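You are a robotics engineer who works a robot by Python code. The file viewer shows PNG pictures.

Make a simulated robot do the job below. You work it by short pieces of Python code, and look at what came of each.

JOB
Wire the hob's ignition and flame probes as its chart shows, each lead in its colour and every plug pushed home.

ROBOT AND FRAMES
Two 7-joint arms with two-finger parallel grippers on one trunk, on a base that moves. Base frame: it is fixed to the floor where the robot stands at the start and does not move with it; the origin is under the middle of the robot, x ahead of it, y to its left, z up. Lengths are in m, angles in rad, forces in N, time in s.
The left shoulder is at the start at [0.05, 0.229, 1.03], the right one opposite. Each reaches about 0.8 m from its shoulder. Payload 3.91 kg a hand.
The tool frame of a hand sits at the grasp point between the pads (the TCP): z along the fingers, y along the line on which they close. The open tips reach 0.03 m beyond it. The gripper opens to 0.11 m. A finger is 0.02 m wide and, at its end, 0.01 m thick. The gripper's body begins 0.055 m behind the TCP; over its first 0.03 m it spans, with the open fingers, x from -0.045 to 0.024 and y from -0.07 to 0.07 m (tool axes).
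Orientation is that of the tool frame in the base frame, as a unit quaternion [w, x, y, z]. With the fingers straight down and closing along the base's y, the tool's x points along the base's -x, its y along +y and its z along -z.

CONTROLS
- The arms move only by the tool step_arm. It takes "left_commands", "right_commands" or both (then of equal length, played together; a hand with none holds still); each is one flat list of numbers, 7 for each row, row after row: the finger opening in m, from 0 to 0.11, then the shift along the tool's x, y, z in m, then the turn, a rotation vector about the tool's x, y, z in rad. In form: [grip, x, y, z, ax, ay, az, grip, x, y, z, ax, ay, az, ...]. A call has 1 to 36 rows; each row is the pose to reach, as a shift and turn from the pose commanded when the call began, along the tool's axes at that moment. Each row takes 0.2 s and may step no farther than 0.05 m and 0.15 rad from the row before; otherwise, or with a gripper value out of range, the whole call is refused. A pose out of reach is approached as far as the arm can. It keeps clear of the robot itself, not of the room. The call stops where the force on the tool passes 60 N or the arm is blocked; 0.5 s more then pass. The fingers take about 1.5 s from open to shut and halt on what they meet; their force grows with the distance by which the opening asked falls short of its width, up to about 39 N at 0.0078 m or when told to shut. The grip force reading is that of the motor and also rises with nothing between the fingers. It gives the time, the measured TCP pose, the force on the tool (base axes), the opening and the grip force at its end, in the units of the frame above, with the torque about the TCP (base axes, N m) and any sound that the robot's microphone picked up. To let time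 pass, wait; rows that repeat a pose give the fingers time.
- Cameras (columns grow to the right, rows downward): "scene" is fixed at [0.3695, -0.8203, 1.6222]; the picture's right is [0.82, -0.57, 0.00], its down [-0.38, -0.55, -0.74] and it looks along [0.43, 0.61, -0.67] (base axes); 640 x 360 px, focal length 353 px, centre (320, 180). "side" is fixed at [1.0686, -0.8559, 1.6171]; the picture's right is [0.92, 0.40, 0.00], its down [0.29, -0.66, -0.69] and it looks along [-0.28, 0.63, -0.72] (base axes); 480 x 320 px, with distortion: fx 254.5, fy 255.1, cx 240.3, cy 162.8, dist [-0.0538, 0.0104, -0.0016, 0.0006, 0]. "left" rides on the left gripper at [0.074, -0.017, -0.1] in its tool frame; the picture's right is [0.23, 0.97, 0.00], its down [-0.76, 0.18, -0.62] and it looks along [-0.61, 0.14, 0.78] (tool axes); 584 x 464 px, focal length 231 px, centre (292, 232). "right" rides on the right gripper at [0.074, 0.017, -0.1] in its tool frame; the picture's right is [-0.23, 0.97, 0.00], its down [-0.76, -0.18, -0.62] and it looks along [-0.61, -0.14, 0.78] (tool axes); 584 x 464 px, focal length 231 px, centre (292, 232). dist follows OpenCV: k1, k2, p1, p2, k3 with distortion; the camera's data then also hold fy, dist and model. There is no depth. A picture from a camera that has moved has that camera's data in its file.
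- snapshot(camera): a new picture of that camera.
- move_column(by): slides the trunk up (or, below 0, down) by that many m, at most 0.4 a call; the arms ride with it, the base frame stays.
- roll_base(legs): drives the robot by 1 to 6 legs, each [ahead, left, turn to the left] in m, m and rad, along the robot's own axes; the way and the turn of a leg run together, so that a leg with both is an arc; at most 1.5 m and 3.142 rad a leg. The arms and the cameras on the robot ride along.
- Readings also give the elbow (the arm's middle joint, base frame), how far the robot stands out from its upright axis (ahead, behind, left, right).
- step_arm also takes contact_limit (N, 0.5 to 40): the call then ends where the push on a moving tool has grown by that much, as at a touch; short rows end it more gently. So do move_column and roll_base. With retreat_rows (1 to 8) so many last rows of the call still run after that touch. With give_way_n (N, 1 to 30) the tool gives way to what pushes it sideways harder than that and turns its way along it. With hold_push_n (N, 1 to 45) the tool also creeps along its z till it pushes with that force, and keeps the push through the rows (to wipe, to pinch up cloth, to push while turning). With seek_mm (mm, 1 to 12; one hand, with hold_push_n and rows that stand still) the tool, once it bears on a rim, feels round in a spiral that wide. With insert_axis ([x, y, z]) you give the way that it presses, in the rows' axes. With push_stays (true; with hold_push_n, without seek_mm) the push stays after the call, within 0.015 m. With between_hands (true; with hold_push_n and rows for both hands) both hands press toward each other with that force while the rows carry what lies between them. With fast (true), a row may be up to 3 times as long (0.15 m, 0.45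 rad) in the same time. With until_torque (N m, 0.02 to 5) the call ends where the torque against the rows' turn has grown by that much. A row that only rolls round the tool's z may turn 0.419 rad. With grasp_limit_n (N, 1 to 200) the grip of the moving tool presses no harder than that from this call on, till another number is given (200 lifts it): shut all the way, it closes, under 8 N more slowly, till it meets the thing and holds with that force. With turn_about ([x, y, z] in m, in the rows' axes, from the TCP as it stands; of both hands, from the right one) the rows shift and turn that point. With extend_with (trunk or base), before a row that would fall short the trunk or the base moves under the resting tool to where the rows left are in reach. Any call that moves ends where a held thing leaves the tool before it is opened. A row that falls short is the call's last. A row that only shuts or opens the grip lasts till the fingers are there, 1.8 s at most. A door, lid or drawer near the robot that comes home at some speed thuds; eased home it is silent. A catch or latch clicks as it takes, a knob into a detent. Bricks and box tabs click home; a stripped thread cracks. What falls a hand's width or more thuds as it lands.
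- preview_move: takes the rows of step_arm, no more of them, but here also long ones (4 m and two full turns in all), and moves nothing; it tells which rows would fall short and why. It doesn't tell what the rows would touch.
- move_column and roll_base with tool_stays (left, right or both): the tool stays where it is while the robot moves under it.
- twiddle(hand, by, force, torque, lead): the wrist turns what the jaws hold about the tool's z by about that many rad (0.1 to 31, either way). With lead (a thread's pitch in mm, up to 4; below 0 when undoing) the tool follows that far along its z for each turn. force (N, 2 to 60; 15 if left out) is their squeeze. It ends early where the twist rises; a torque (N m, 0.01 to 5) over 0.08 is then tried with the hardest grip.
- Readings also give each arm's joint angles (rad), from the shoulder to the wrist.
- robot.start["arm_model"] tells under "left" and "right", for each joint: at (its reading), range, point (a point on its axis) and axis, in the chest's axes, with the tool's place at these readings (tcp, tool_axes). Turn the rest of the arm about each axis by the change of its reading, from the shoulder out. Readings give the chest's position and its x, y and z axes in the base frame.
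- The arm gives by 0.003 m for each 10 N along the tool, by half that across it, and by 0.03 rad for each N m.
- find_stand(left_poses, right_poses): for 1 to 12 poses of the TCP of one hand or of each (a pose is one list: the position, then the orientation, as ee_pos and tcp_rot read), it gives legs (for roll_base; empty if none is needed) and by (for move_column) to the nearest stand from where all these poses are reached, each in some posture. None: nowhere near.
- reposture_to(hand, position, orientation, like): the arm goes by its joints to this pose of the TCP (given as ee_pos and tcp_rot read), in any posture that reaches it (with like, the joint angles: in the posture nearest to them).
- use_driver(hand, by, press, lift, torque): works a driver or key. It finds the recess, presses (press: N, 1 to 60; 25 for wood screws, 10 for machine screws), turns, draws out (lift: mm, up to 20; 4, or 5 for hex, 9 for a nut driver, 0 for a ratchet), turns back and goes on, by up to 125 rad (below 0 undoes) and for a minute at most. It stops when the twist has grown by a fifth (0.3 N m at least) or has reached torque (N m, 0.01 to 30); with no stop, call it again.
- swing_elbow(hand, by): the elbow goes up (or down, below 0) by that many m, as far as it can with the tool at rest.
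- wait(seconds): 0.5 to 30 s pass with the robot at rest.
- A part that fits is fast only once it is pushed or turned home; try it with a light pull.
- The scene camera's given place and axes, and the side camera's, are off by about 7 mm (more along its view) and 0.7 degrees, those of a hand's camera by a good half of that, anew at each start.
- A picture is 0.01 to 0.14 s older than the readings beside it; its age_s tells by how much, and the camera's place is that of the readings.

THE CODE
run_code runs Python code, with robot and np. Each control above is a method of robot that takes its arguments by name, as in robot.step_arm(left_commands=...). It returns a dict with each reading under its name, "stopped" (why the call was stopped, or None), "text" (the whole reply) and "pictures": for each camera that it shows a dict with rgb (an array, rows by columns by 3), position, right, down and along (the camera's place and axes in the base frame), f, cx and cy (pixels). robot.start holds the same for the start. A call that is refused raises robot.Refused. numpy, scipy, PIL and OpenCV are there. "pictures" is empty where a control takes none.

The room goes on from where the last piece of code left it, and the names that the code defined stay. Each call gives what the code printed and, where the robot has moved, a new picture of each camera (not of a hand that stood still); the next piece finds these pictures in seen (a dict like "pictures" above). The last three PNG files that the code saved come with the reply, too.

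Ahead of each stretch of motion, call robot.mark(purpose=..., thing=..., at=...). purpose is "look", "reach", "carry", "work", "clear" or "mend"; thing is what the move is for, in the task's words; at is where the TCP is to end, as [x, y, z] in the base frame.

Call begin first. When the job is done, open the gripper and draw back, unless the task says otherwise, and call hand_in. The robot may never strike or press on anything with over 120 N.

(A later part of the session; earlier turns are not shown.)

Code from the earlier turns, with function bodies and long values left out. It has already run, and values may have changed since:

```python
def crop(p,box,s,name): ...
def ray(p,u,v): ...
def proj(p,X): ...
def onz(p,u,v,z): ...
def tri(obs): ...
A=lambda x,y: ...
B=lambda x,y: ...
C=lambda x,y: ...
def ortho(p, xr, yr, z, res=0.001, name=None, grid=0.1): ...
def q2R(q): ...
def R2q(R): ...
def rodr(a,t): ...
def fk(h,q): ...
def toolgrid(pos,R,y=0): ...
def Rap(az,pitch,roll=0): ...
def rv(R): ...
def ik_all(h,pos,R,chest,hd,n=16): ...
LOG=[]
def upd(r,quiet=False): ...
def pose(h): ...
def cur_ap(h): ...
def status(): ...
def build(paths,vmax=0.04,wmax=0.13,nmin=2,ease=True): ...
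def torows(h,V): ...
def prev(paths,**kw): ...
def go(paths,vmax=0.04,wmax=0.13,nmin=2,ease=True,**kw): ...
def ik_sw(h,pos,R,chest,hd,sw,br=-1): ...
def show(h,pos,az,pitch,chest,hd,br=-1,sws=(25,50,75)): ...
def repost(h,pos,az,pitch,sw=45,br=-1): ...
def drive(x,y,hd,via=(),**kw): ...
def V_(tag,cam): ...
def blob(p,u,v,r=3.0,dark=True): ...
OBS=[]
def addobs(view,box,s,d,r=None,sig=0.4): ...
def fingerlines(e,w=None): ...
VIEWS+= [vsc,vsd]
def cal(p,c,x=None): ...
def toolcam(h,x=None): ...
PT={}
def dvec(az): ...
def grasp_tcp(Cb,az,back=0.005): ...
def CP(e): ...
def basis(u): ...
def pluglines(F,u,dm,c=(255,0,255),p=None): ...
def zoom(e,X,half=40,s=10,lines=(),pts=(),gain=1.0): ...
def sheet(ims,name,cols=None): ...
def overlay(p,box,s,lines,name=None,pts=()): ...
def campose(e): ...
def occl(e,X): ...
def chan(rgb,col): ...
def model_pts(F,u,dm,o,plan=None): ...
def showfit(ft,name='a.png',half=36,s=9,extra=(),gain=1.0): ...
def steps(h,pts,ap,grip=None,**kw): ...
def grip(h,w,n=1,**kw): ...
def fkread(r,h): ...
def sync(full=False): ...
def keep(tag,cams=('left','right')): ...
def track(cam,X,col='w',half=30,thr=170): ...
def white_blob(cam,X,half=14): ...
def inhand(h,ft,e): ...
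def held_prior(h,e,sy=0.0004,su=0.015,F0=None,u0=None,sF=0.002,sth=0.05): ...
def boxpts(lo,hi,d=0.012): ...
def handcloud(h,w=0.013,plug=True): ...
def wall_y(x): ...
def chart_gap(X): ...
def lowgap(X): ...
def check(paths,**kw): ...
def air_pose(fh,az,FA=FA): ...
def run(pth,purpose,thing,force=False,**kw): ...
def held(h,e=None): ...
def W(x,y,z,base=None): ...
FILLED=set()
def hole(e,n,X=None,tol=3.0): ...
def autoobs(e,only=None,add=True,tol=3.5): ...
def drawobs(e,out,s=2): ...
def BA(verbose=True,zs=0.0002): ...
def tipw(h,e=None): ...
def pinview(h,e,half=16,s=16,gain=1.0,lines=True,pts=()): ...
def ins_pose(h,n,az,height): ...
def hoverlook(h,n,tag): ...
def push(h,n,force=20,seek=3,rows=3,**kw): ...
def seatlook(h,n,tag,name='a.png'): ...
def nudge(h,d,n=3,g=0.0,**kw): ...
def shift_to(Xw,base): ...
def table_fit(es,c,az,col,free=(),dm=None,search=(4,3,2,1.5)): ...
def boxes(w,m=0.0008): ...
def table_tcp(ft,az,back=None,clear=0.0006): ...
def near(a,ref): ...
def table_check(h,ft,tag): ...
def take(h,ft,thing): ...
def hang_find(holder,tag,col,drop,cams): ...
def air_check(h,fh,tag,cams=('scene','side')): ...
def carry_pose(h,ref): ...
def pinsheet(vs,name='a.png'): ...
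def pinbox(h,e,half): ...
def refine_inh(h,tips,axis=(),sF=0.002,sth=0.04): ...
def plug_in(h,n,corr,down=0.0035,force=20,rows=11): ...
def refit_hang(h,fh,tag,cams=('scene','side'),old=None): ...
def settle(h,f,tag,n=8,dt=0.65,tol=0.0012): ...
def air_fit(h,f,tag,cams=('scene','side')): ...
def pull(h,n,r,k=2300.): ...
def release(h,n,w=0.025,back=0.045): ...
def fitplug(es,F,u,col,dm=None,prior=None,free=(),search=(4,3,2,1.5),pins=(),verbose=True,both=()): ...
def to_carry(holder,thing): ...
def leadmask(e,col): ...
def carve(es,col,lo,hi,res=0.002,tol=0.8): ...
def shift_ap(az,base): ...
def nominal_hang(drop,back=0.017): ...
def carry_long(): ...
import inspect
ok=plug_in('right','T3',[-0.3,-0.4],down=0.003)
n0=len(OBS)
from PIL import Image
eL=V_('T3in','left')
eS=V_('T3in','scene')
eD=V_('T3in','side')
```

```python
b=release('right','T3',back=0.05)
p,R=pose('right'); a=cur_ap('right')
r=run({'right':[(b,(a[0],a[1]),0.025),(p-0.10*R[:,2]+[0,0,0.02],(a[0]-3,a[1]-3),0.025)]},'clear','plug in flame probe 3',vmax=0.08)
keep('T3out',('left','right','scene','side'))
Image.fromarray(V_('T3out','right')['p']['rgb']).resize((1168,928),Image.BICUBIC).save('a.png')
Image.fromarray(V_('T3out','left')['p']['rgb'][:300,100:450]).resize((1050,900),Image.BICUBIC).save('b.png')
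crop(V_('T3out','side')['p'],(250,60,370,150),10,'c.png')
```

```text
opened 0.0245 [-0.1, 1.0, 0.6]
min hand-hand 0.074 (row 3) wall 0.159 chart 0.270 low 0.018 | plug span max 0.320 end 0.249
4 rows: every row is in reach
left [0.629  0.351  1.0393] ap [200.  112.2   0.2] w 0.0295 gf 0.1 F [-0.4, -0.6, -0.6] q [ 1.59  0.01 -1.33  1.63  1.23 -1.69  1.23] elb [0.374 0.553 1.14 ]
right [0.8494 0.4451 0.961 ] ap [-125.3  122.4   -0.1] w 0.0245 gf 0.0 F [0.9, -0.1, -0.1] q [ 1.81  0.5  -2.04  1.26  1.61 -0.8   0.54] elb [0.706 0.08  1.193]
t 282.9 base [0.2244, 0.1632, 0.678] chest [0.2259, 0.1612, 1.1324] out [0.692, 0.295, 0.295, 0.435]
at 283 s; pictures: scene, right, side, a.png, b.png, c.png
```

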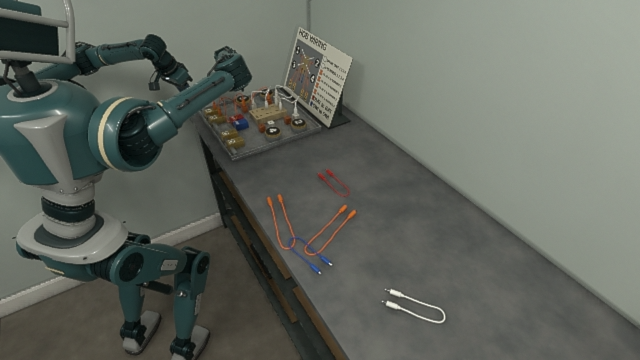

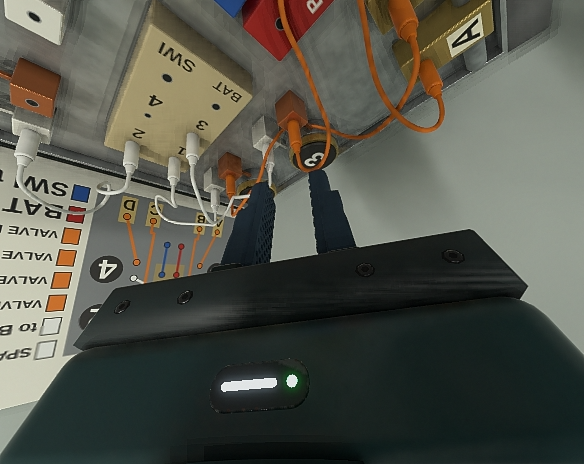

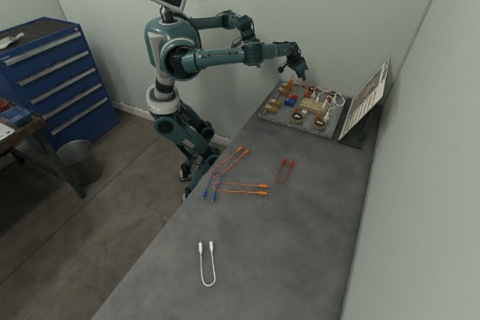

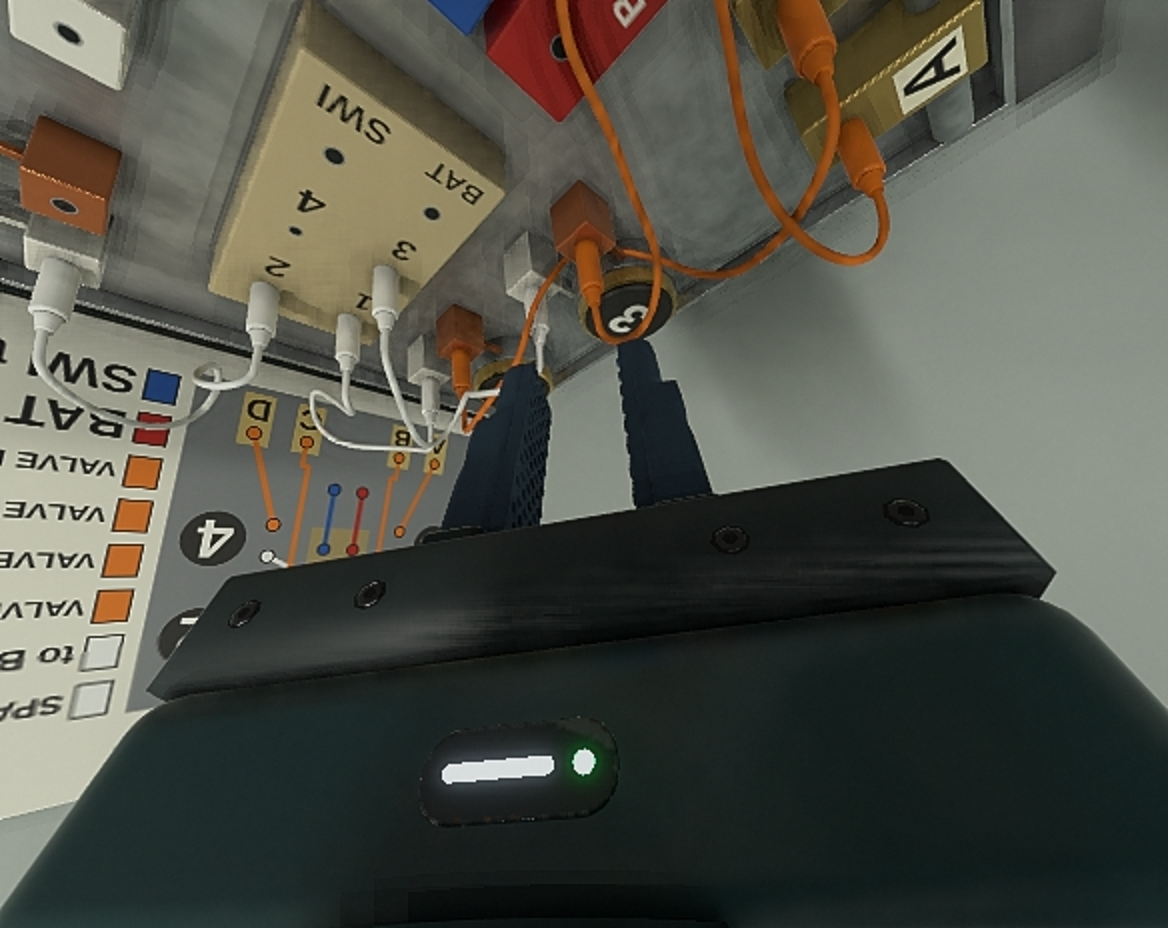

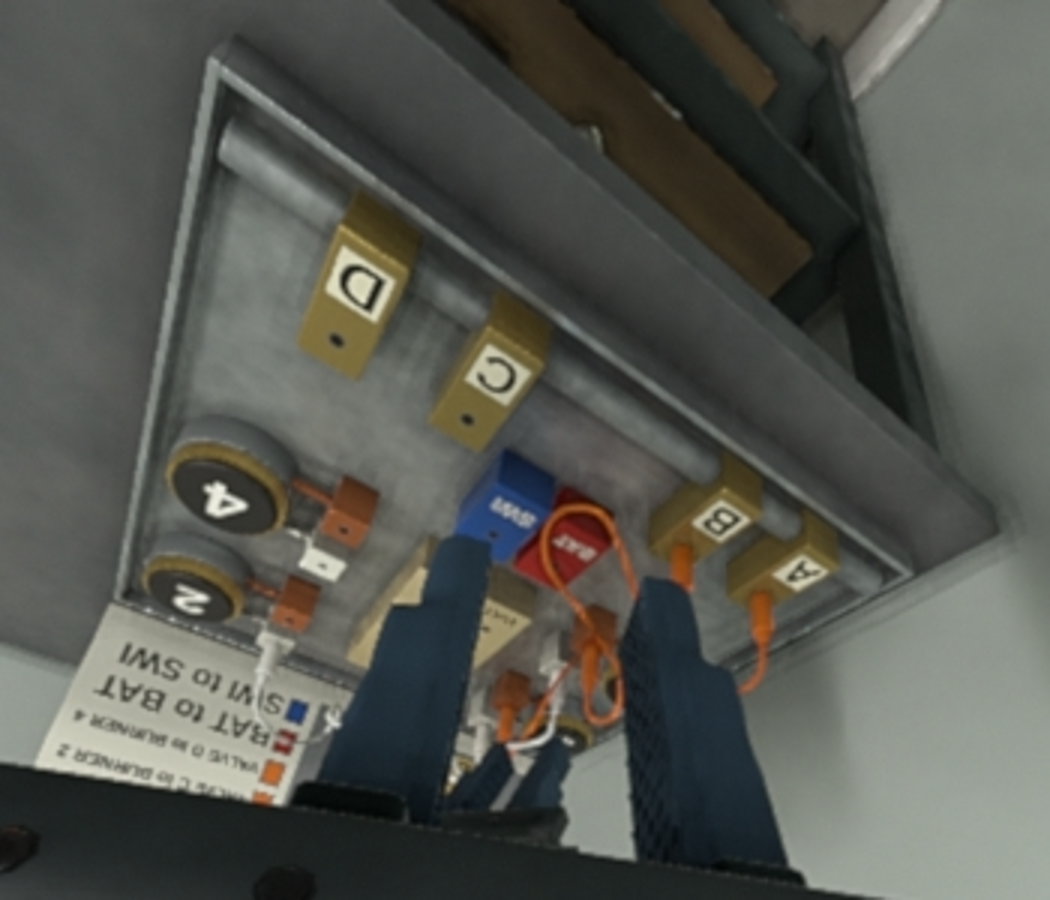

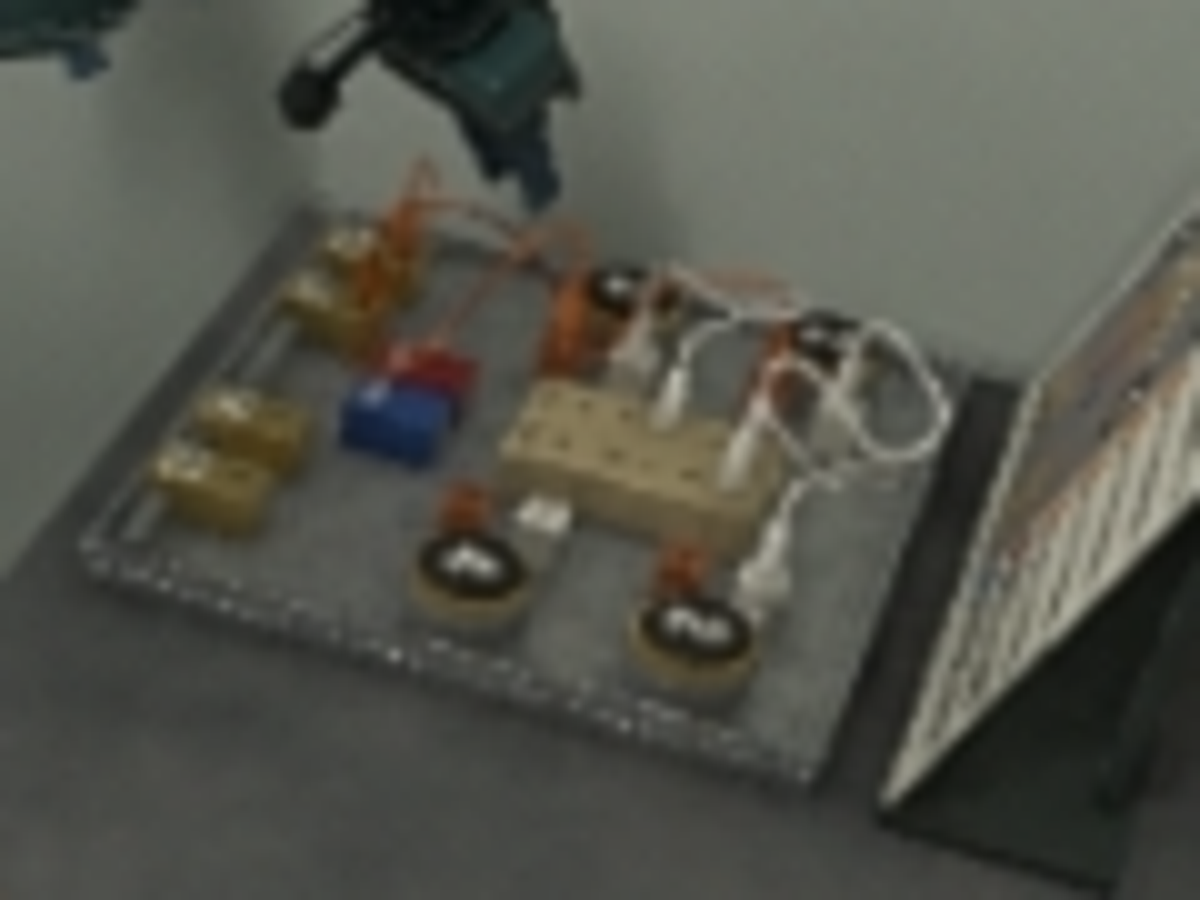

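```python
eR=V_('T3out','right'); eL=V_('T3out','left')
cR=np.array([(595,305),(603,335),(622,342),(645,328),(657,290),(652,240),(632,190),(607,130),(580,70),(565,25),(560,0)])/2.
cR2=np.array([(720,0),(727,70),(740,140),(765,195),(800,238),(845,262),(875,250),(885,215),(875,190)])/2.
cL=np.array([(590,700),(600,722),(618,710),(615,670),(595,635),(570,605),(548,570),(543,540),(555,512),(580,506),(605,518),(622,550),(635,590)])/3.+[100,0]
from scipy.interpolate import splprep,splev
def dens(c,n=300):
    t,u=splprep(np.array(c).T,s=0,k=min(3,len(c)-1)); return np.array(splev(np.linspace(0,1,n),t)).T
def rayd(P,uv):
    d=P['along']+(uv[...,0:1]-P['cx'])/P['f']*P['right']+(uv[...,1:2]-P['cy'])/P['f']*P['down']; return d/np.linalg.norm(d,axis=-1,keepdims=True)
def match(e1,c1,e2,c2):
    P1,P2=CP(e1),CP(e2); D2=rayd(P2,dens(c2)); b=P2['position']-P1['position']
    for uv in c1:
        d1=rayd(P1,np.array(uv)); n=np.cross(d1,D2); s=n@b/np.linalg.norm(n,axis=1)
        out=[]
        for i in np.where(s[:-1]*s[1:]<0)[0]:
            t=np.linalg.lstsq(np.c_[d1,-D2[i]],b,rcond=None)[0]; out.append((round(i/299,2),np.round(P1['position']+t[0]*d1,4)))
        print(np.round(uv,1),out)
match(eR,cR,eL,cL); print(); match(eR,cR2,eL,cL)
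print(PT['BAT'],PT['SWI'],PT['SB'],PT['B'],PT['A'])
sheet([zoom(V_('T3out',c),PT['BAT'],hf,s,pts=[(PT['BAT'],(255,255,0),'')]) for c,hf,s in (('left',40,8),('scene',20,16),('side',20,16))]+[zoom(V_('T3in','right'),PT['BAT'],80,4,pts=[(PT['BAT'],(255,255,0),'')])],'a.png',2)
```

```text
[297.5 152.5] [(np.float64(0.19), array([0.9327, 0.5618, 0.808 ]))]
[301.5 167.5] [(np.float64(0.02), array([0.892 , 0.5147, 0.8752])), (np.float64(0.13), array([0.9328, 0.5651, 0.8307]))]
[311. 171.] [(np.float64(0.06), array([0.8834, 0.5176, 0.8834])), (np.float64(0.07), array([0.8884, 0.5244, 0.8778]))]
[322.5 164. ] [(np.float64(0.04), array([0.8547, 0.4955, 0.902 ])), (np.float64(0.1), array([0.8696, 0.5186, 0.8833]))]
[328.5 145. ] [(np.float64(0.0), array([0.8376, 0.4814, 0.9023])), (np.float64(0.16), array([0.8576, 0.516 , 0.8711]))]
[326. 120.] [(np.float64(0.23), array([0.8448, 0.4986, 0.8628]))]
[316.  95.] [(np.float64(0.31), array([0.8388, 0.4813, 0.853 ]))]
[303.5  65. ] [(np.float64(0.4), array([0.8308, 0.4598, 0.848 ])), (np.float64(0.92), array([0.8681, 0.5184, 0.7517]))]
[290.  35.] [(np.float64(0.47), array([0.8256, 0.443 , 0.8412])), (np.float64(0.82), array([0.8647, 0.4986, 0.7266]))]
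[282.5  12.5] [(np.float64(0.53), array([0.8217, 0.434 , 0.835 ])), (np.float64(0.76), array([0.851 , 0.4738, 0.7395]))]
[280.   0.] [(np.float64(0.55), array([0.8189, 0.4301, 0.832 ])), (np.float64(0.73), array([0.8416, 0.4608, 0.7527]))]

[360.   0.] [(np.float64(0.4), array([0.7802, 0.433 , 0.8912])), (np.float64(0.92), array([0.7859, 0.4653, 0.8378]))]
[363.5  35. ] [(np.float64(0.34), array([0.786 , 0.4454, 0.8924])), (np.float64(0.99), array([0.793 , 0.4776, 0.8472]))]
[370.  70.] [(np.float64(0.27), array([0.7917, 0.4597, 0.897 ]))]
[382.5  97.5] [(np.float64(0.2), array([0.7925, 0.4693, 0.9086]))]
[400. 119.] [(np.float64(0.02), array([0.7847, 0.4506, 0.9416])), (np.float64(0.14), array([0.7886, 0.471 , 0.9258]))]
[422.5 131. ] []
[437.5 125. ] []
[442.5 107.5] [(np.float64(0.03), array([0.7705, 0.4432, 0.953 ])), (np.float64(0.12), array([0.7711, 0.4583, 0.9423]))]
[437.5  95. ] [(np.float64(0.01), array([0.7704, 0.4421, 0.9483])), (np.float64(0.15), array([0.7709, 0.4593, 0.9351]))]
[0.8306 0.4421 0.8243] [0.8286 0.4002 0.8244] [0.9174 0.4376 0.8243] [0.7713 0.4943 0.8243] [0.7746 0.5591 0.8243]
at 283 s; pictures: a.png
```

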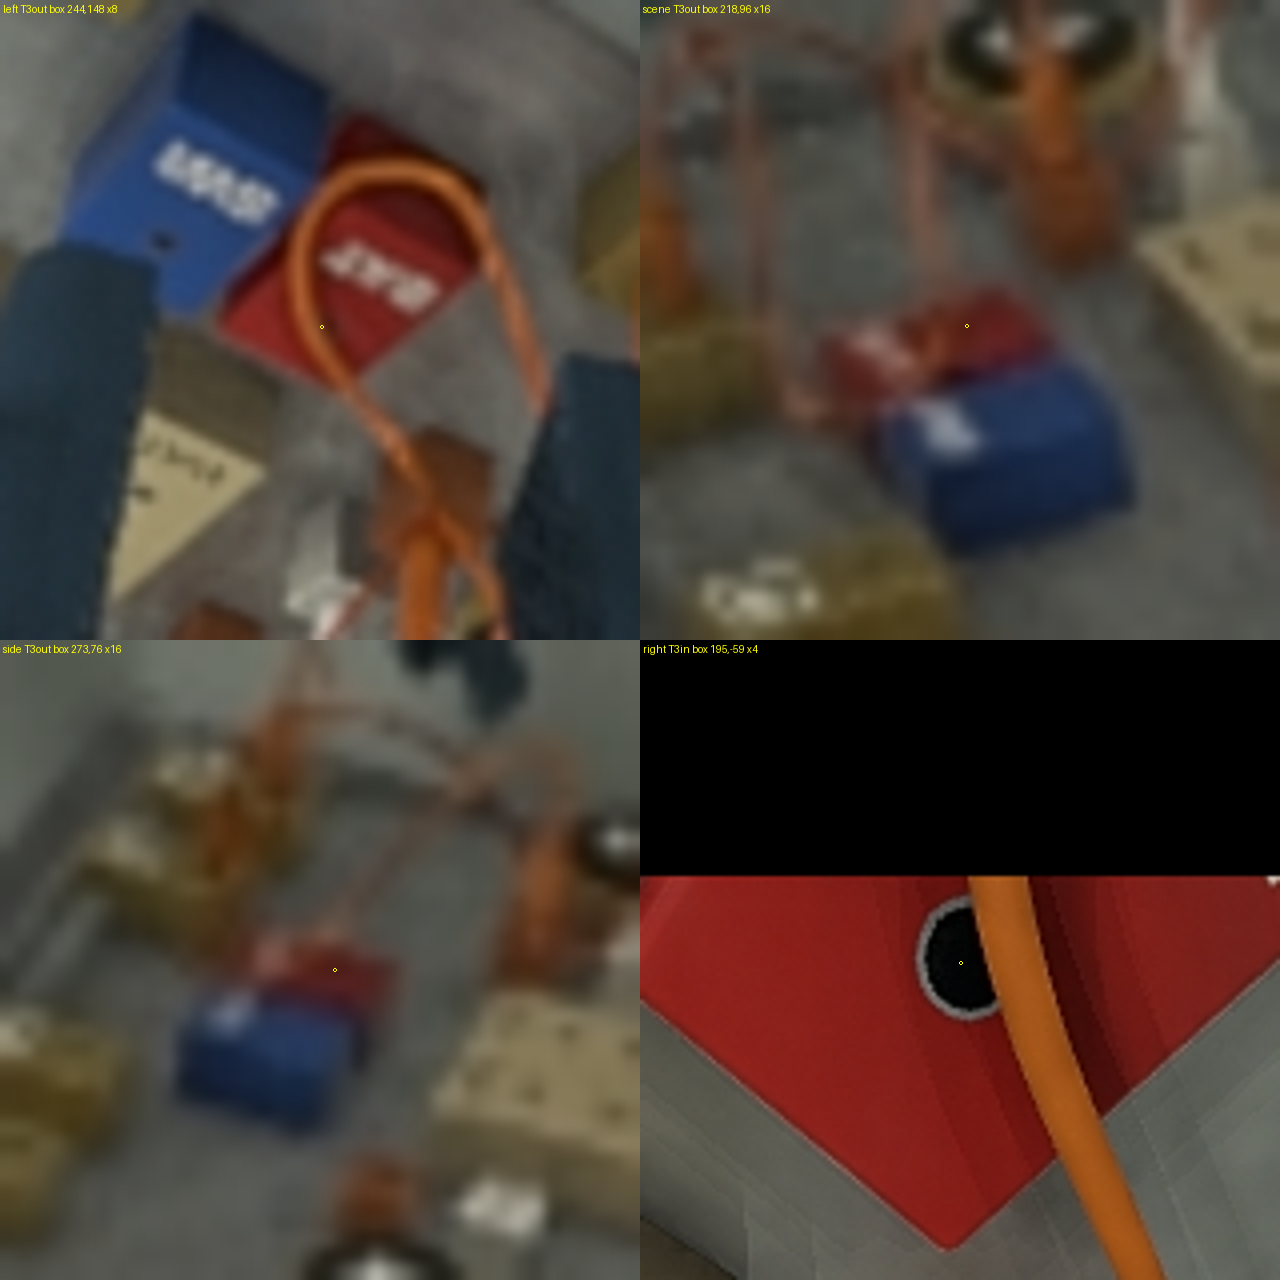

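```python
def ap_of(R):
    y=R[:,1]; az=np.degrees(np.arctan2(-y[0],y[1]))+180; d=dvec(az); return round(az%360),round(np.degrees(np.arctan2(-R[2,2],R[:,2]@d)))
last=None
for e in VIEWS:
    if e['tag']==last or 'hands' not in e: continue
    last=e['tag']; H=e['hands']
    # base from log
    b=None
    for r in LOG:
        if 'right_ee_pos' in r and np.allclose(r['right_ee_pos'],H['right'][0],atol=2e-4) and np.allclose(r['left_ee_pos'],H['left'][0],atol=2e-4): b=r; break
    if b is None: print(last,'?'); continue
    bx,by,bh=b['robot x, y, heading']; s=''
    for h in ('left','right'):
        l=rodr(np.array([0,0,1.]),-bh)@(H[h][0]-[bx,by,0]); a=ap_of(H[h][1]); s+=' %s %s az%d p%d'%(h[0],np.round(l,3),(a[0]-np.degrees(bh))%360,a[1])
    print(last.ljust(9),'(%.2f %.2f %.0f)'%(bx,by,np.degrees(bh)),s)
print([k for k in LOG[-1].keys()])
print(robot.start['arm_model']['right'])
```

```text
w1pre ?
w1down ?
w1grip ?
w1hang ?
w1hang2 ?
w1hang3 ?
w1air ?
w1air2 ?
w1carry ?
w1board ?
w1board2 ?
E1hover ?
E1in ?
S1hover ?
S1in ?
W1done ?
w2pre ?
w2down ?
w2hang ?
w2air ?
w2air2 ?
w2carry ?
w2board ?
S2hover ?
S2in ?
E2hover ?
E2in ?
o1down ?
o1hang ?
o1near ?
o1air ?
o1air2 ?
Bhover ?
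Bhover2 ?
Bin ?
T1hover ?
T1in ?
O1done ?
w3pre ?
w3down ?
w3hang ?
w3air ?
w3air2 ?
w3carry ?
w3board ?
E3hover ?
E3in ?
S3hover ?
S3in ?
W3done ?
o4down ?
o4hang ?
o4air ?
o4carry ?
o4board ?
Ahover ?
Ain ?
T3hover ?
T3seat ?
T3in ?
T3out ?
['stopped', 'text', 'time', 'left_ee_pos', 'left_tcp_rot', 'left_contact_force', 'left_ft_torque', 'left_gripper_width', 'left_grip_force', 'left_joint angles', 'left_elbow', 'right_ee_pos', 'right_tcp_rot', 'right_contact_force', 'right_ft_torque', 'right_gripper_width', 'right_grip_force', 'right_joint angles', 'right_elbow', "right joints allow a turn about the tool's z of", 'trunk travel left (down, up)', 'robot x, y, heading', 'stands out', 'chest position', 'chest axes', 'stops so far']
{'at': [-0.23754, 2.2513, 0.56269, 1.77936, -0.87301, 1.64358, -2.62934], 'range': [[-1.15192, 2.96706], [-0.40143, 2.56563], [-2.56563, 2.56563], [0.03491, 2.51327], [-2.86234, 2.86234], [-2.00713, 2.00713], [-3.00197, 3.00197]], 'point': [[0.05, -0.1646, 0.0], [0.05, -0.229, 0.0], [0.0638, -0.3013, 0.0569], [0.1143, -0.4633, 0.1936], [0.2044, -0.4301, 0.2134], [0.3817, -0.3303, 0.2283], [0.3817, -0.3303, 0.1733]], 'axis': [[0.0, -1.0, 0.0], [-0.9719, 0.0, 0.2354], [0.1481, -0.7773, 0.6114], [-0.3637, 0.5321, 0.7646], [0.8691, 0.4893, 0.0728], [-0.4906, 0.8714, 0.0005], [-0.0002, 0.0005, -1.0]], 'slides': [False, False, False, False, False, False, False], 'tcp': [0.3817, -0.3302, 0.0383], 'tool_axes': [[-1.0, -0.0006, 0.0002], [-0.0006, 1.0, 0.0005], [-0.0002, 0.0005, -1.0]]}
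at 283 s; pictures: none, as the robot has not moved
```

```python
last=None
LL=[r for r in LOG if 'right_ee_pos' in r and 'left_ee_pos' in r and 'robot x, y, heading' in r]
A_=np.array([np.r_[r['left_ee_pos'],r['right_ee_pos']] for r in LL])
for e in VIEWS:
    if e['tag']==last or 'hands' not in e: continue
    last=e['tag']; H=e['hands']
    d=np.abs(A_-np.r_[H['left'][0],H['right'][0]]).max(1); b=LL[d.argmin()]
    bx,by,bh=b['robot x, y, heading']; s=''
    for h in ('left','right'):
        l=rodr(np.array([0,0,1.]),-bh)@(H[h][0]-[bx,by,0]); a=ap_of(H[h][1]); s+=' %s %s az%d p%d'%(h[0],np.round(l,3),(a[0]-np.degrees(bh))%360,a[1])
    if any(k in last for k in ('pre','down','hang','air','carry','board','done')): print(last.ljust(8),'(%.2f %.2f %.0f z%.2f)'%(bx,by,np.degrees(bh),b['chest position'][2]),s)
tg=grasp_tcp([*PT['rb'][:2],0.786],-269)
for B in [(0.368,0.165,15),(0.365,0.08,20),(0.36,0.0,20)]:
    print(B); show('right',tg,-269,35,(B[0],B[1],1.1),B[2])
```

```text
w1pre    (0.37 0.07 0 z1.13)  l [ 0.471 -0.116  0.852] az301 p35 r [ 0.496 -0.343  1.002] az249 p125
w1down   (0.37 0.07 0 z1.13)  l [ 0.475 -0.121  0.805] az299 p35 r [ 0.496 -0.343  1.003] az249 p125
w1hang   (0.37 0.07 0 z1.13)  l [ 0.465 -0.156  1.181] az267 p45 r [ 0.496 -0.343  1.002] az249 p125
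w1hang2  (0.37 0.07 0 z1.13)  l [ 0.465 -0.156  1.181] az267 p45 r [ 0.496 -0.343  1.002] az249 p125
w1hang3  (0.37 0.07 0 z1.13)  l [ 0.465 -0.156  1.181] az267 p45 r [ 0.496 -0.343  1.002] az249 p125
w1air    (0.37 0.07 0 z1.13)  l [ 0.465 -0.156  1.181] az267 p45 r [ 0.448 -0.11   0.954] az201 p121
w1air2   (0.37 0.07 0 z1.13)  l [ 0.465 -0.156  1.181] az267 p45 r [ 0.448 -0.11   0.954] az201 p121
w1carry  (0.37 0.07 0 z1.13)  l [0.609 0.125 1.011] az192 p124 r [ 0.59  -0.045  1.04 ] az231 p125
w1board  (0.38 0.09 3 z1.13)  l [0.612 0.122 1.011] az192 p123 r [ 0.593 -0.048  1.039] az231 p125
w1board2 (0.37 0.17 15 z1.13)  l [0.613 0.125 1.011] az193 p124 r [ 0.594 -0.046  1.04 ] az232 p125
W1done   (0.37 0.17 15 z1.13)  l [0.686 0.185 1.039] az174 p112 r [ 0.548 -0.167  0.975] az80 p35
w2pre    (0.34 -0.34 15 z1.13)  l [0.682 0.185 1.039] az173 p112 r [ 0.544 -0.168  0.975] az79 p35
w2down   (0.34 -0.34 15 z1.13)  l [ 0.407 -0.053  1.   ] az152 p123 r [ 0.544 -0.17   0.806] az80 p35
w2hang   (0.34 -0.34 15 z1.13)  l [ 0.407 -0.053  1.   ] az152 p123 r [ 0.533 -0.122  1.18 ] az86 p45
w2air    (0.34 -0.34 15 z1.14)  l [ 0.53  -0.158  0.952] az152 p129 r [ 0.533 -0.122  1.18 ] az86 p45
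w2air2   (0.34 -0.34 15 z1.14)  l [ 0.53  -0.157  0.951] az152 p129 r [ 0.533 -0.122  1.18 ] az86 p45
w2carry  (0.34 -0.34 15 z1.14)  l [0.631 0.125 1.011] az177 p125 r [ 0.602 -0.045  1.039] az226 p125
w2board  (0.37 0.17 15 z1.14)  l [0.63  0.12  1.011] az177 p125 r [ 0.6  -0.05  1.04] az226 p125
o1down   (0.37 0.17 15 z1.13)  l [0.652 0.11  1.039] az171 p112 r [ 0.42  -0.235  0.806] az331 p35
o1hang   (0.37 0.17 15 z1.13)  l [0.652 0.111 1.04 ] az171 p112 r [ 0.468 -0.237  1.329] az344 p2
o1air    (0.37 0.17 15 z1.13)  l [ 0.438 -0.221  0.931] az156 p128 r [ 0.468 -0.238  1.329] az344 p2
o1air2   (0.37 0.17 15 z1.13)  l [ 0.439 -0.22   0.931] az156 p128 r [ 0.468 -0.237  1.329] az344 p2
O1done   (0.37 0.17 15 z1.13)  l [0.653 0.11  1.039] az171 p112 r [ 0.544 -0.203  0.977] az85 p35
w3pre    (0.32 -0.55 15 z1.13)  l [0.654 0.115 1.04 ] az172 p112 r [ 0.549 -0.199  0.978] az85 p35
w3down   (0.32 -0.55 15 z1.13)  l [ 0.413 -0.104  0.989] az153 p123 r [ 0.553 -0.166  0.807] az86 p35
w3hang   (0.32 -0.55 15 z1.13)  l [ 0.413 -0.104  0.989] az153 p123 r [ 0.542 -0.128  1.179] az87 p45
w3air    (0.32 -0.55 15 z1.13)  l [ 0.539 -0.164  0.952] az153 p124 r [ 0.542 -0.128  1.179] az87 p45
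w3air2   (0.32 -0.55 15 z1.13)  l [ 0.54  -0.164  0.952] az153 p124 r [ 0.542 -0.128  1.179] az87 p45
w3carry  (0.32 -0.55 15 z1.13)  l [0.631 0.125 1.009] az177 p125 r [ 0.601 -0.046  1.04 ] az227 p125
w3board  (0.35 0.14 22 z1.13)  l [0.635 0.123 1.01 ] az177 p125 r [ 0.606 -0.048  1.041] az226 p125
W3done   (0.35 0.14 22 z1.13)  l [0.655 0.137 1.059] az174 p108 r [ 0.454 -0.196  0.98 ] az7 p35
o4down   (0.33 -0.52 38 z1.13)  l [0.651 0.14  1.06 ] az174 p108 r [ 0.446 -0.195  0.806] az7 p35
o4hang   (0.33 -0.52 38 z1.14)  l [ 0.416 -0.15   0.941] az146 p125 r [ 0.507 -0.202  1.33 ] az349 p2
o4air    (0.33 -0.52 38 z1.14)  l [ 0.471 -0.193  0.932] az146 p127 r [ 0.507 -0.202  1.33 ] az349 p2
o4carry  (0.33 -0.52 38 z1.13)  l [ 0.629 -0.008  1.041] az164 p125 r [ 0.609 -0.224  1.075] az211 p125
o4board  (0.22 0.16 39 z1.13)  l [ 0.63  -0.015  1.041] az165 p125 r [ 0.608 -0.231  1.075] az212 p125
(0.368, 0.165, 15)
right [ 0.9235 -0.0648  0.8054] -269 35 L=0.519 sw 25 err 0.000 [ 0.39  0.57  0.24  1.25  1.4  -1.8   1.67] [ 0.63 -0.18  0.87]
right [ 0.9235 -0.0648  0.8054] -269 35 L=0.519 sw 50 err 0.000 [ 0.37  0.82 -0.11  1.25  1.76 -1.54  1.67] [ 0.63 -0.24  0.91]
right [ 0.9235 -0.0648  0.8054] -269 35 L=0.519 sw 75 err 0.000 [ 0.51  1.05 -0.58  1.25  2.12 -1.3   1.58] [ 0.63 -0.27  0.97]
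(0.365, 0.08, 20)
right [ 0.9235 -0.0648  0.8054] -269 35 L=0.485 sw 25 err 0.000 [ 0.29  0.51  0.24  1.44  1.39 -1.69  1.83] [ 0.63 -0.23  0.85]
right [ 0.9235 -0.0648  0.8054] -269 35 L=0.485 sw 50 err 0.000 [ 0.26  0.79 -0.08  1.44  1.71 -1.4   1.84] [ 0.64 -0.3   0.89]
right [ 0.9235 -0.0648  0.8054] -269 35 L=0.485 sw 75 err 0.000 [ 0.4   1.06 -0.53  1.44  2.07 -1.12  1.74] [ 0.65 -0.34  0.96]
(0.36, 0.0, 20)
right [ 0.9235 -0.0648  0.8054] -269 35 L=0.479 sw 25 err 0.000 [ 0.36  0.45  0.05  1.47  1.34 -1.55  1.94] [ 0.64 -0.29  0.85]
right [ 0.9235 -0.0648  0.8054] -269 35 L=0.479 sw 50 err 0.000 [ 0.4   0.74 -0.3   1.47  1.66 -1.25  1.96] [ 0.66 -0.35  0.89]
right [ 0.9235 -0.0648  0.8054] -269 35 L=0.479 sw 75 err 0.000 [ 0.63  0.98 -0.81  1.47  2.02 -0.97  1.88] [ 0.68 -0.39  0.96]
at 283 s; pictures: none, as the robot has not moved
```

```python
def tipT(xy,z,az,pitch=122): # TCP for a given horizontal place of the finger-tip centre
    R=Rap(az,pitch); t=np.array([xy[0],xy[1],0])-0.03*R[:,2]; t[2]=z; return t
az=-125
S=tipT((0.849,0.437),0.860,az); E=tipT((0.815,0.485),0.860,az)
pth1={'right':[(S+[0.002,-0.002,0.05],(az,122),0.008),(S,(az,122),0.0)]}
o=check(pth1,vmax=0.08); prev(pth1,vmax=0.08)
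pth2={'right':[(S+[0.002,-0.002,0.05],(az,122),0.008),(S,(az,122),0.0),(E,(az,122),0.0),(E+[0,0,0.07],(az,122),0.0)]}
o=check(pth2,vmax=0.04); print(np.round(o,3)); prev(pth2,vmax=0.04)
print('max left elbow y',max((r['left_elbow'][1],r['time']) for r in LOG if 'left_elbow' in r))
```

```text
min hand-hand 0.066 (row 3) wall 0.212 chart 0.299 low -0.015 | plug span max 0.282 end 0.282
4 rows: every row is in reach
min hand-hand 0.047 (row 7) wall 0.179 chart 0.306 low -0.015 | plug span max 0.281 end 0.240
[[ 0.071  0.209  0.324  0.094  0.247]
 [ 0.07   0.224  0.321  0.07   0.25 ]
 [ 0.072  0.227  0.308  0.013  0.266]
 [ 0.06   0.217  0.306 -0.015  0.281]
 [ 0.047  0.186  0.33  -0.015  0.278]
 [ 0.054  0.179  0.347  0.015  0.26 ]
 [ 0.049  0.179  0.357  0.042  0.246]
 [ 0.047  0.179  0.362  0.055  0.24 ]]
8 rows: every row is in reach
max left elbow y (0.6032, 207.1)
at 283 s; pictures: scene, side
```

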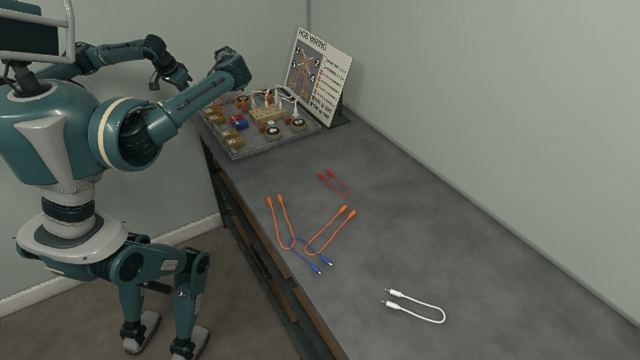

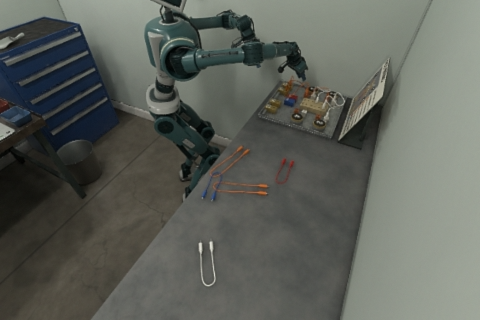

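```python
S=tipT((0.850,0.436),0.861,az); E=tipT((0.815,0.485),0.861,az)
r=run({'right':[(S+[0.003,-0.003,0.05],(az,122),0.008),(S,(az,122),0.002)]},'mend','slack of the orange lead lying over the BAT socket',vmax=0.02)
v=keep('sweep0',('left','right','scene','side'))
sheet([zoom(v['left'],PT['BAT'],50,7,pts=[(PT['BAT'],(255,255,0),'')]),zoom(v['right'],PT['BAT'],117,3,pts=[(PT['BAT'],(255,255,0),'')])],'a.png')
```

```text
min hand-hand 0.067 (row 7) wall 0.205 chart 0.299 low -0.014 | plug span max 0.282 end 0.282
8 rows: every row is in reach
left [0.629  0.3508 1.039 ] ap [199.8 112.4   0. ] w 0.0295 gf 0.0 F [-0.6, 0.2, -0.2] q [ 1.59  0.01 -1.33  1.63  1.23 -1.69  1.23] elb [0.375 0.553 1.142]
right [0.8407 0.423  0.8591] ap [-125.1  121.9    0.2] w 0.0023 gf 0.0 F [0.0, 0.6, 0.0] q [ 1.66  0.52 -2.11  1.3   1.42 -0.64  0.66] elb [0.71  0.079 1.15 ]
t 285.0 base [0.2244, 0.1632, 0.678] chest [0.2252, 0.1607, 1.1335] out [0.67, 0.295, 0.295, 0.442]
at 285 s; pictures: scene, right, side, a.png
```

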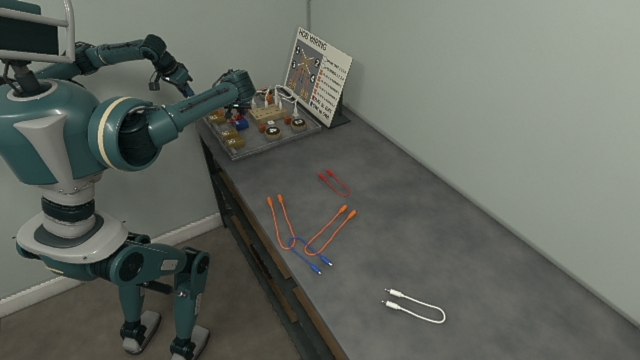

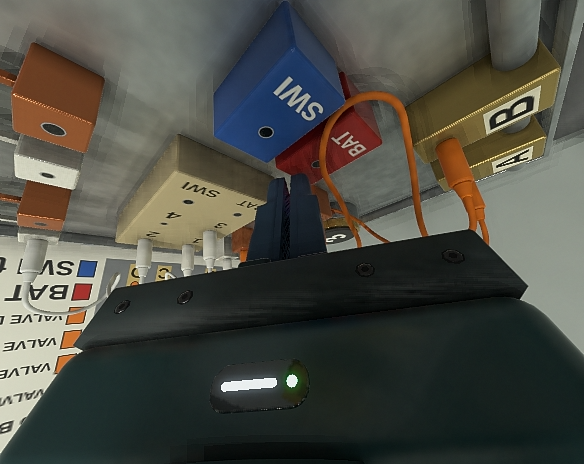

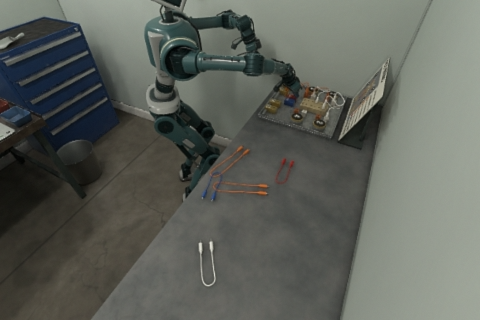

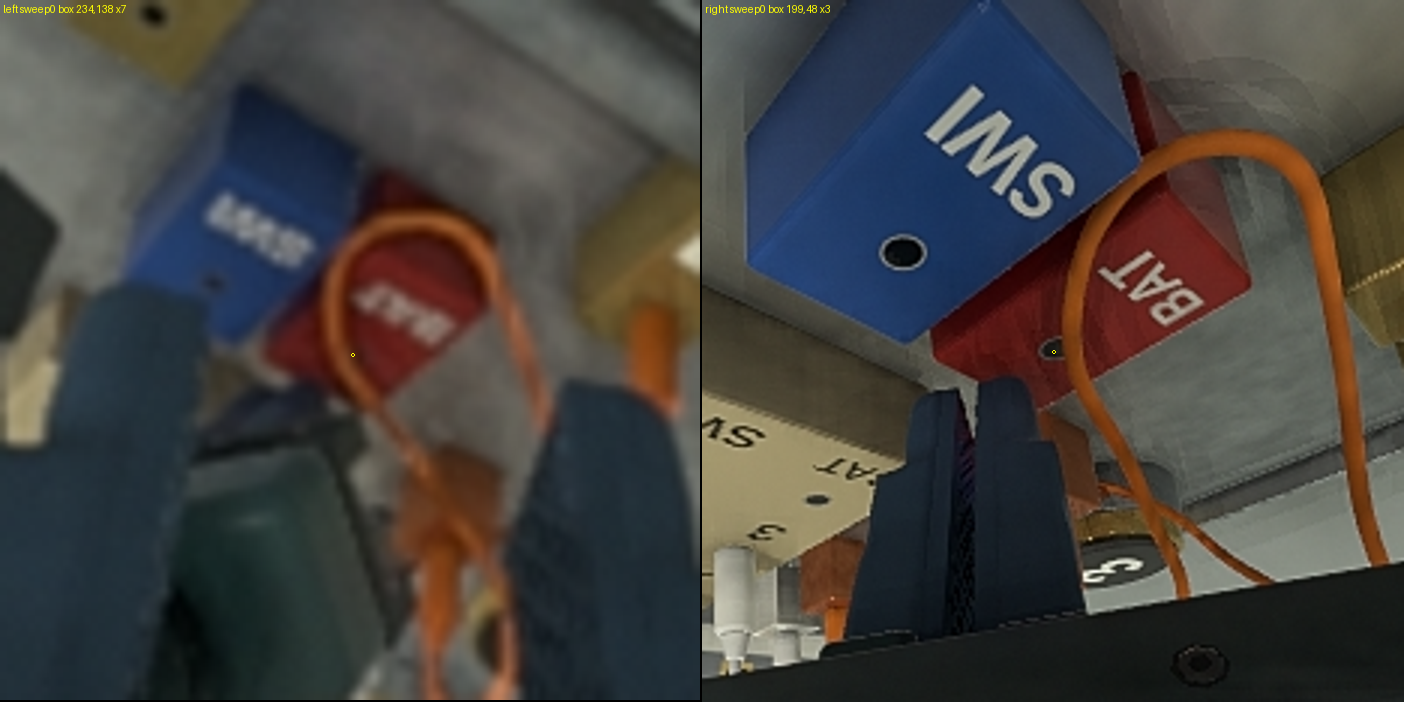

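```python
E=tipT((0.815,0.487),0.861,az)
r=run({'right':[(E,(az,122),0.002)]},'mend','slack of the orange lead lying over the BAT socket',vmax=0.015,contact_limit=6)
v=keep('sweep1',('left','right','scene','side'))
sheet([zoom(v['left'],PT['BAT'],50,7,pts=[(PT['BAT'],(255,255,0),'')]),zoom(v['right'],PT['BAT']+[-0.02,0.03,0],175,2,pts=[(PT['BAT'],(255,255,0),'')])],'a.png')
```

```text
min hand-hand 0.047 (row 6) wall 0.177 chart 0.301 low -0.016 | plug span max 0.282 end 0.278
7 rows: every row is in reach
left [0.629  0.3509 1.0391] ap [199.8 112.4   0. ] w 0.0295 gf 0.0 F [-0.1, 0.5, -0.1] q [ 1.59  0.01 -1.33  1.63  1.23 -1.69  1.23] elb [0.375 0.553 1.142]
right [0.8073 0.475  0.8616] ap [-125.2  121.8    0.2] w 0.0023 gf 0.0 F [0.0, 0.1, 0.1] q [ 1.64  0.38 -2.09  1.23  1.4  -0.68  0.77] elb [0.699 0.121 1.147]
t 287.9 base [0.2244, 0.1632, 0.678] chest [0.2252, 0.1607, 1.1335] out [0.675, 0.295, 0.295, 0.401]
at 288 s; pictures: scene, right, side, a.png
```

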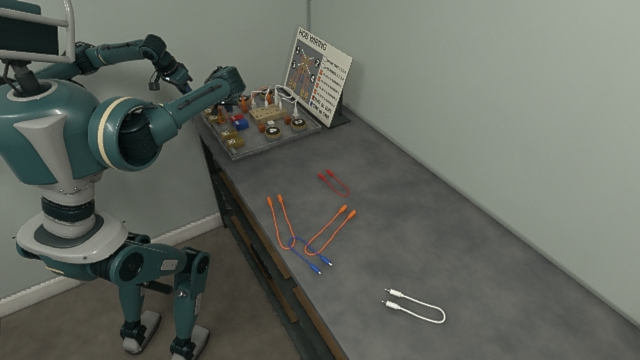

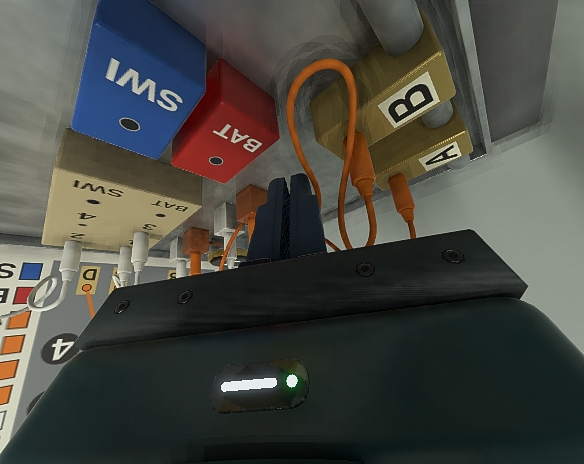

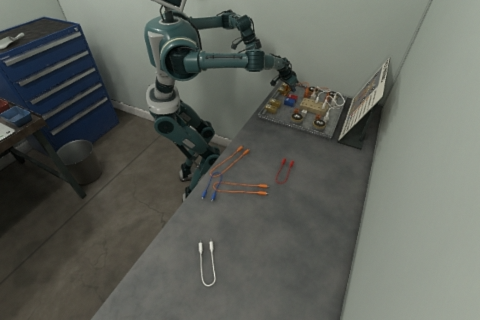

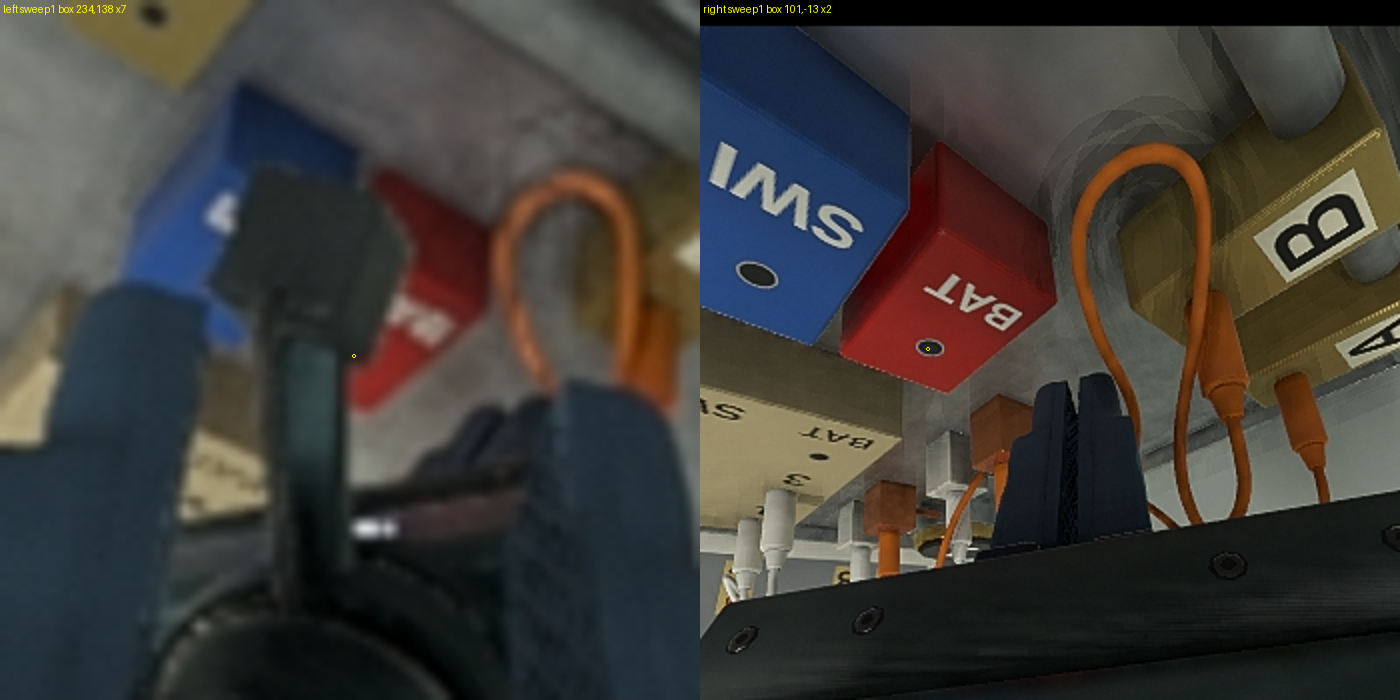

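```python
eR=V_('sweep1','right'); eL=V_('sweep1','left')
cR=(np.array([(1135,430),(1108,365),(1088,305),(1080,250),(1088,200),(1120,162),(1160,152),(1192,175),(1203,220),(1198,300),(1188,380),(1182,450),(1188,505)])-[700,0])/2.+[101,-13]
cL=np.array([(545,385),(520,330),(503,280),(502,235),(522,198),(570,178),(610,195),(628,240),(630,300),(628,375)])/7.+[234,138]
match(eR,cR,eL,cL)
print()
eR0=V_('sweep0','right'); eL0=V_('T3out','left')
cR0=(np.array([(1178,595),(1160,520),(1120,450),(1085,385),(1073,320),(1085,245),(1120,195),(1170,158),(1230,140),(1285,158),(1318,215),(1333,300),(1350,420),(1362,510),(1378,560)])-[700,0])/3.+[199,48]
cL0=np.array([(590,700),(600,722),(618,710),(615,670),(595,635),(570,605),(548,570),(543,540),(555,512),(580,506),(605,518),(622,550),(635,590)])/3.+[100,0]
match(eR0,cR0,eL0,cL0)
```

```text
[318.5 202. ] []
[305.  169.5] [(np.float64(0.02), array([0.794 , 0.4769, 0.8376]))]
[295.  139.5] [(np.float64(0.16), array([0.7847, 0.4611, 0.832 ])), (np.float64(0.88), array([0.8652, 0.5585, 0.7209]))]
[291. 112.] [(np.float64(0.27), array([0.7764, 0.4512, 0.8281])), (np.float64(0.69), array([0.8579, 0.5502, 0.6904]))]
[295.  87.] [(np.float64(0.35), array([0.7683, 0.4465, 0.8246])), (np.float64(0.56), array([0.8045, 0.4947, 0.749 ]))]
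[311.  68.] [(np.float64(0.39), array([0.7561, 0.4412, 0.8322])), (np.float64(0.51), array([0.7674, 0.4605, 0.8015]))]
[331.  63.] [(np.float64(0.36), array([0.7446, 0.4321, 0.8516])), (np.float64(0.55), array([0.7565, 0.4593, 0.8119]))]
[347.   74.5] [(np.float64(0.31), array([0.7401, 0.4285, 0.8639])), (np.float64(0.63), array([0.754 , 0.4668, 0.8152]))]
[352.5  97. ] [(np.float64(0.26), array([0.7407, 0.4296, 0.8694])), (np.float64(0.71), array([0.7569, 0.4737, 0.8209]))]
[350. 137.] [(np.float64(0.17), array([0.7466, 0.4367, 0.8722])), (np.float64(0.87), array([0.7668, 0.4826, 0.8321]))]
[345. 177.] [(np.float64(0.04), array([0.7584, 0.4519, 0.8718]))]
[342. 212.] []
[345.  239.5] []

[358.3 246.3] [(np.float64(0.21), array([0.8479, 0.504 , 0.8648]))]
[352.3 221.3] [(np.float64(0.34), array([0.8314, 0.4727, 0.8558]))]
[339. 198.] [(np.float64(0.44), array([0.8237, 0.4488, 0.8486]))]
[327.3 176.3] [(np.float64(0.51), array([0.8208, 0.4364, 0.8399]))]
[323.3 154.7] [(np.float64(0.56), array([0.8154, 0.428 , 0.8327])), (np.float64(0.93), array([0.8753, 0.5237, 0.7485]))]
[327.3 129.7] [(np.float64(0.61), array([0.8066, 0.4221, 0.8261])), (np.float64(0.85), array([0.8473, 0.4942, 0.7524]))]
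[339. 113.] [(np.float64(0.64), array([0.7974, 0.4195, 0.825 ])), (np.float64(0.79), array([0.8186, 0.4649, 0.7764]))]
[355.7 100.7] [(np.float64(0.67), array([0.7885, 0.4193, 0.8257])), (np.float64(0.75), array([0.7962, 0.4409, 0.8028]))]
[375.7  94.7] [(np.float64(0.68), array([0.7796, 0.4169, 0.8326])), (np.float64(0.73), array([0.7828, 0.4295, 0.82  ]))]
[394.  100.7] [(np.float64(0.66), array([0.7731, 0.41  , 0.847 ])), (np.float64(0.77), array([0.7781, 0.4372, 0.8225]))]
[405.  119.7] [(np.float64(0.62), array([0.7715, 0.4069, 0.8586])), (np.float64(0.83), array([0.7787, 0.4492, 0.8259]))]
[410. 148.] [(np.float64(0.58), array([0.773 , 0.4079, 0.8677])), (np.float64(0.89), array([0.7829, 0.4604, 0.8348]))]
[415.7 188. ] [(np.float64(0.52), array([0.7764, 0.4142, 0.8776])), (np.float64(1.0), array([0.7898, 0.4753, 0.8508]))]
[419.7 218. ] [(np.float64(0.45), array([0.7805, 0.4245, 0.884 ]))]
[425.  234.7] [(np.float64(0.41), array([0.7826, 0.4331, 0.8881]))]
at 288 s; pictures: none, as the robot has not moved
```

```python
r=run({'right':[(tipT((0.834,0.485),0.860,az),(az,122),0.006),(tipT((0.850,0.465),0.91,az),(az-2,121),0.015),(np.array([0.85,0.41,0.975]),(az-10,116),0.027)]},'clear','slack of the orange lead',vmax=0.025)
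v=keep('sweep2',('left','right','scene','side'))
sheet([zoom(v['left'],PT['BAT'],50,7,pts=[(PT['BAT'],(255,255,0),'')]),zoom(v['right'],PT['BAT']+[-0.02,0.03,0],117,3,pts=[(PT['BAT'],(255,255,0),'')])],'a.png')
```

```text
min hand-hand 0.054 (row 0) wall 0.177 chart 0.313 low -0.015 | plug span max 0.291 end 0.236
9 rows: every row is in reach
left [0.629  0.3509 1.0391] ap [199.8 112.4   0. ] w 0.0295 gf 0.0 F [0.1, -0.1, -0.1] q [ 1.58  0.01 -1.34  1.63  1.22 -1.69  1.23] elb [0.373 0.55  1.146]
right [0.8514 0.4098 0.9756] ap [-134.7  116.2   -0.2] w 0.0269 gf 0.0 F [-0.4, -0.2, 0.0] q [ 1.85  0.54 -2.02  1.3   1.61 -0.97  0.66] elb [0.708 0.067 1.208]
t 289.9 base [0.2244, 0.1632, 0.678] chest [0.2252, 0.16, 1.1364] out [0.667, 0.295, 0.295, 0.447]
at 290 s; pictures: scene, right, side, a.png
```

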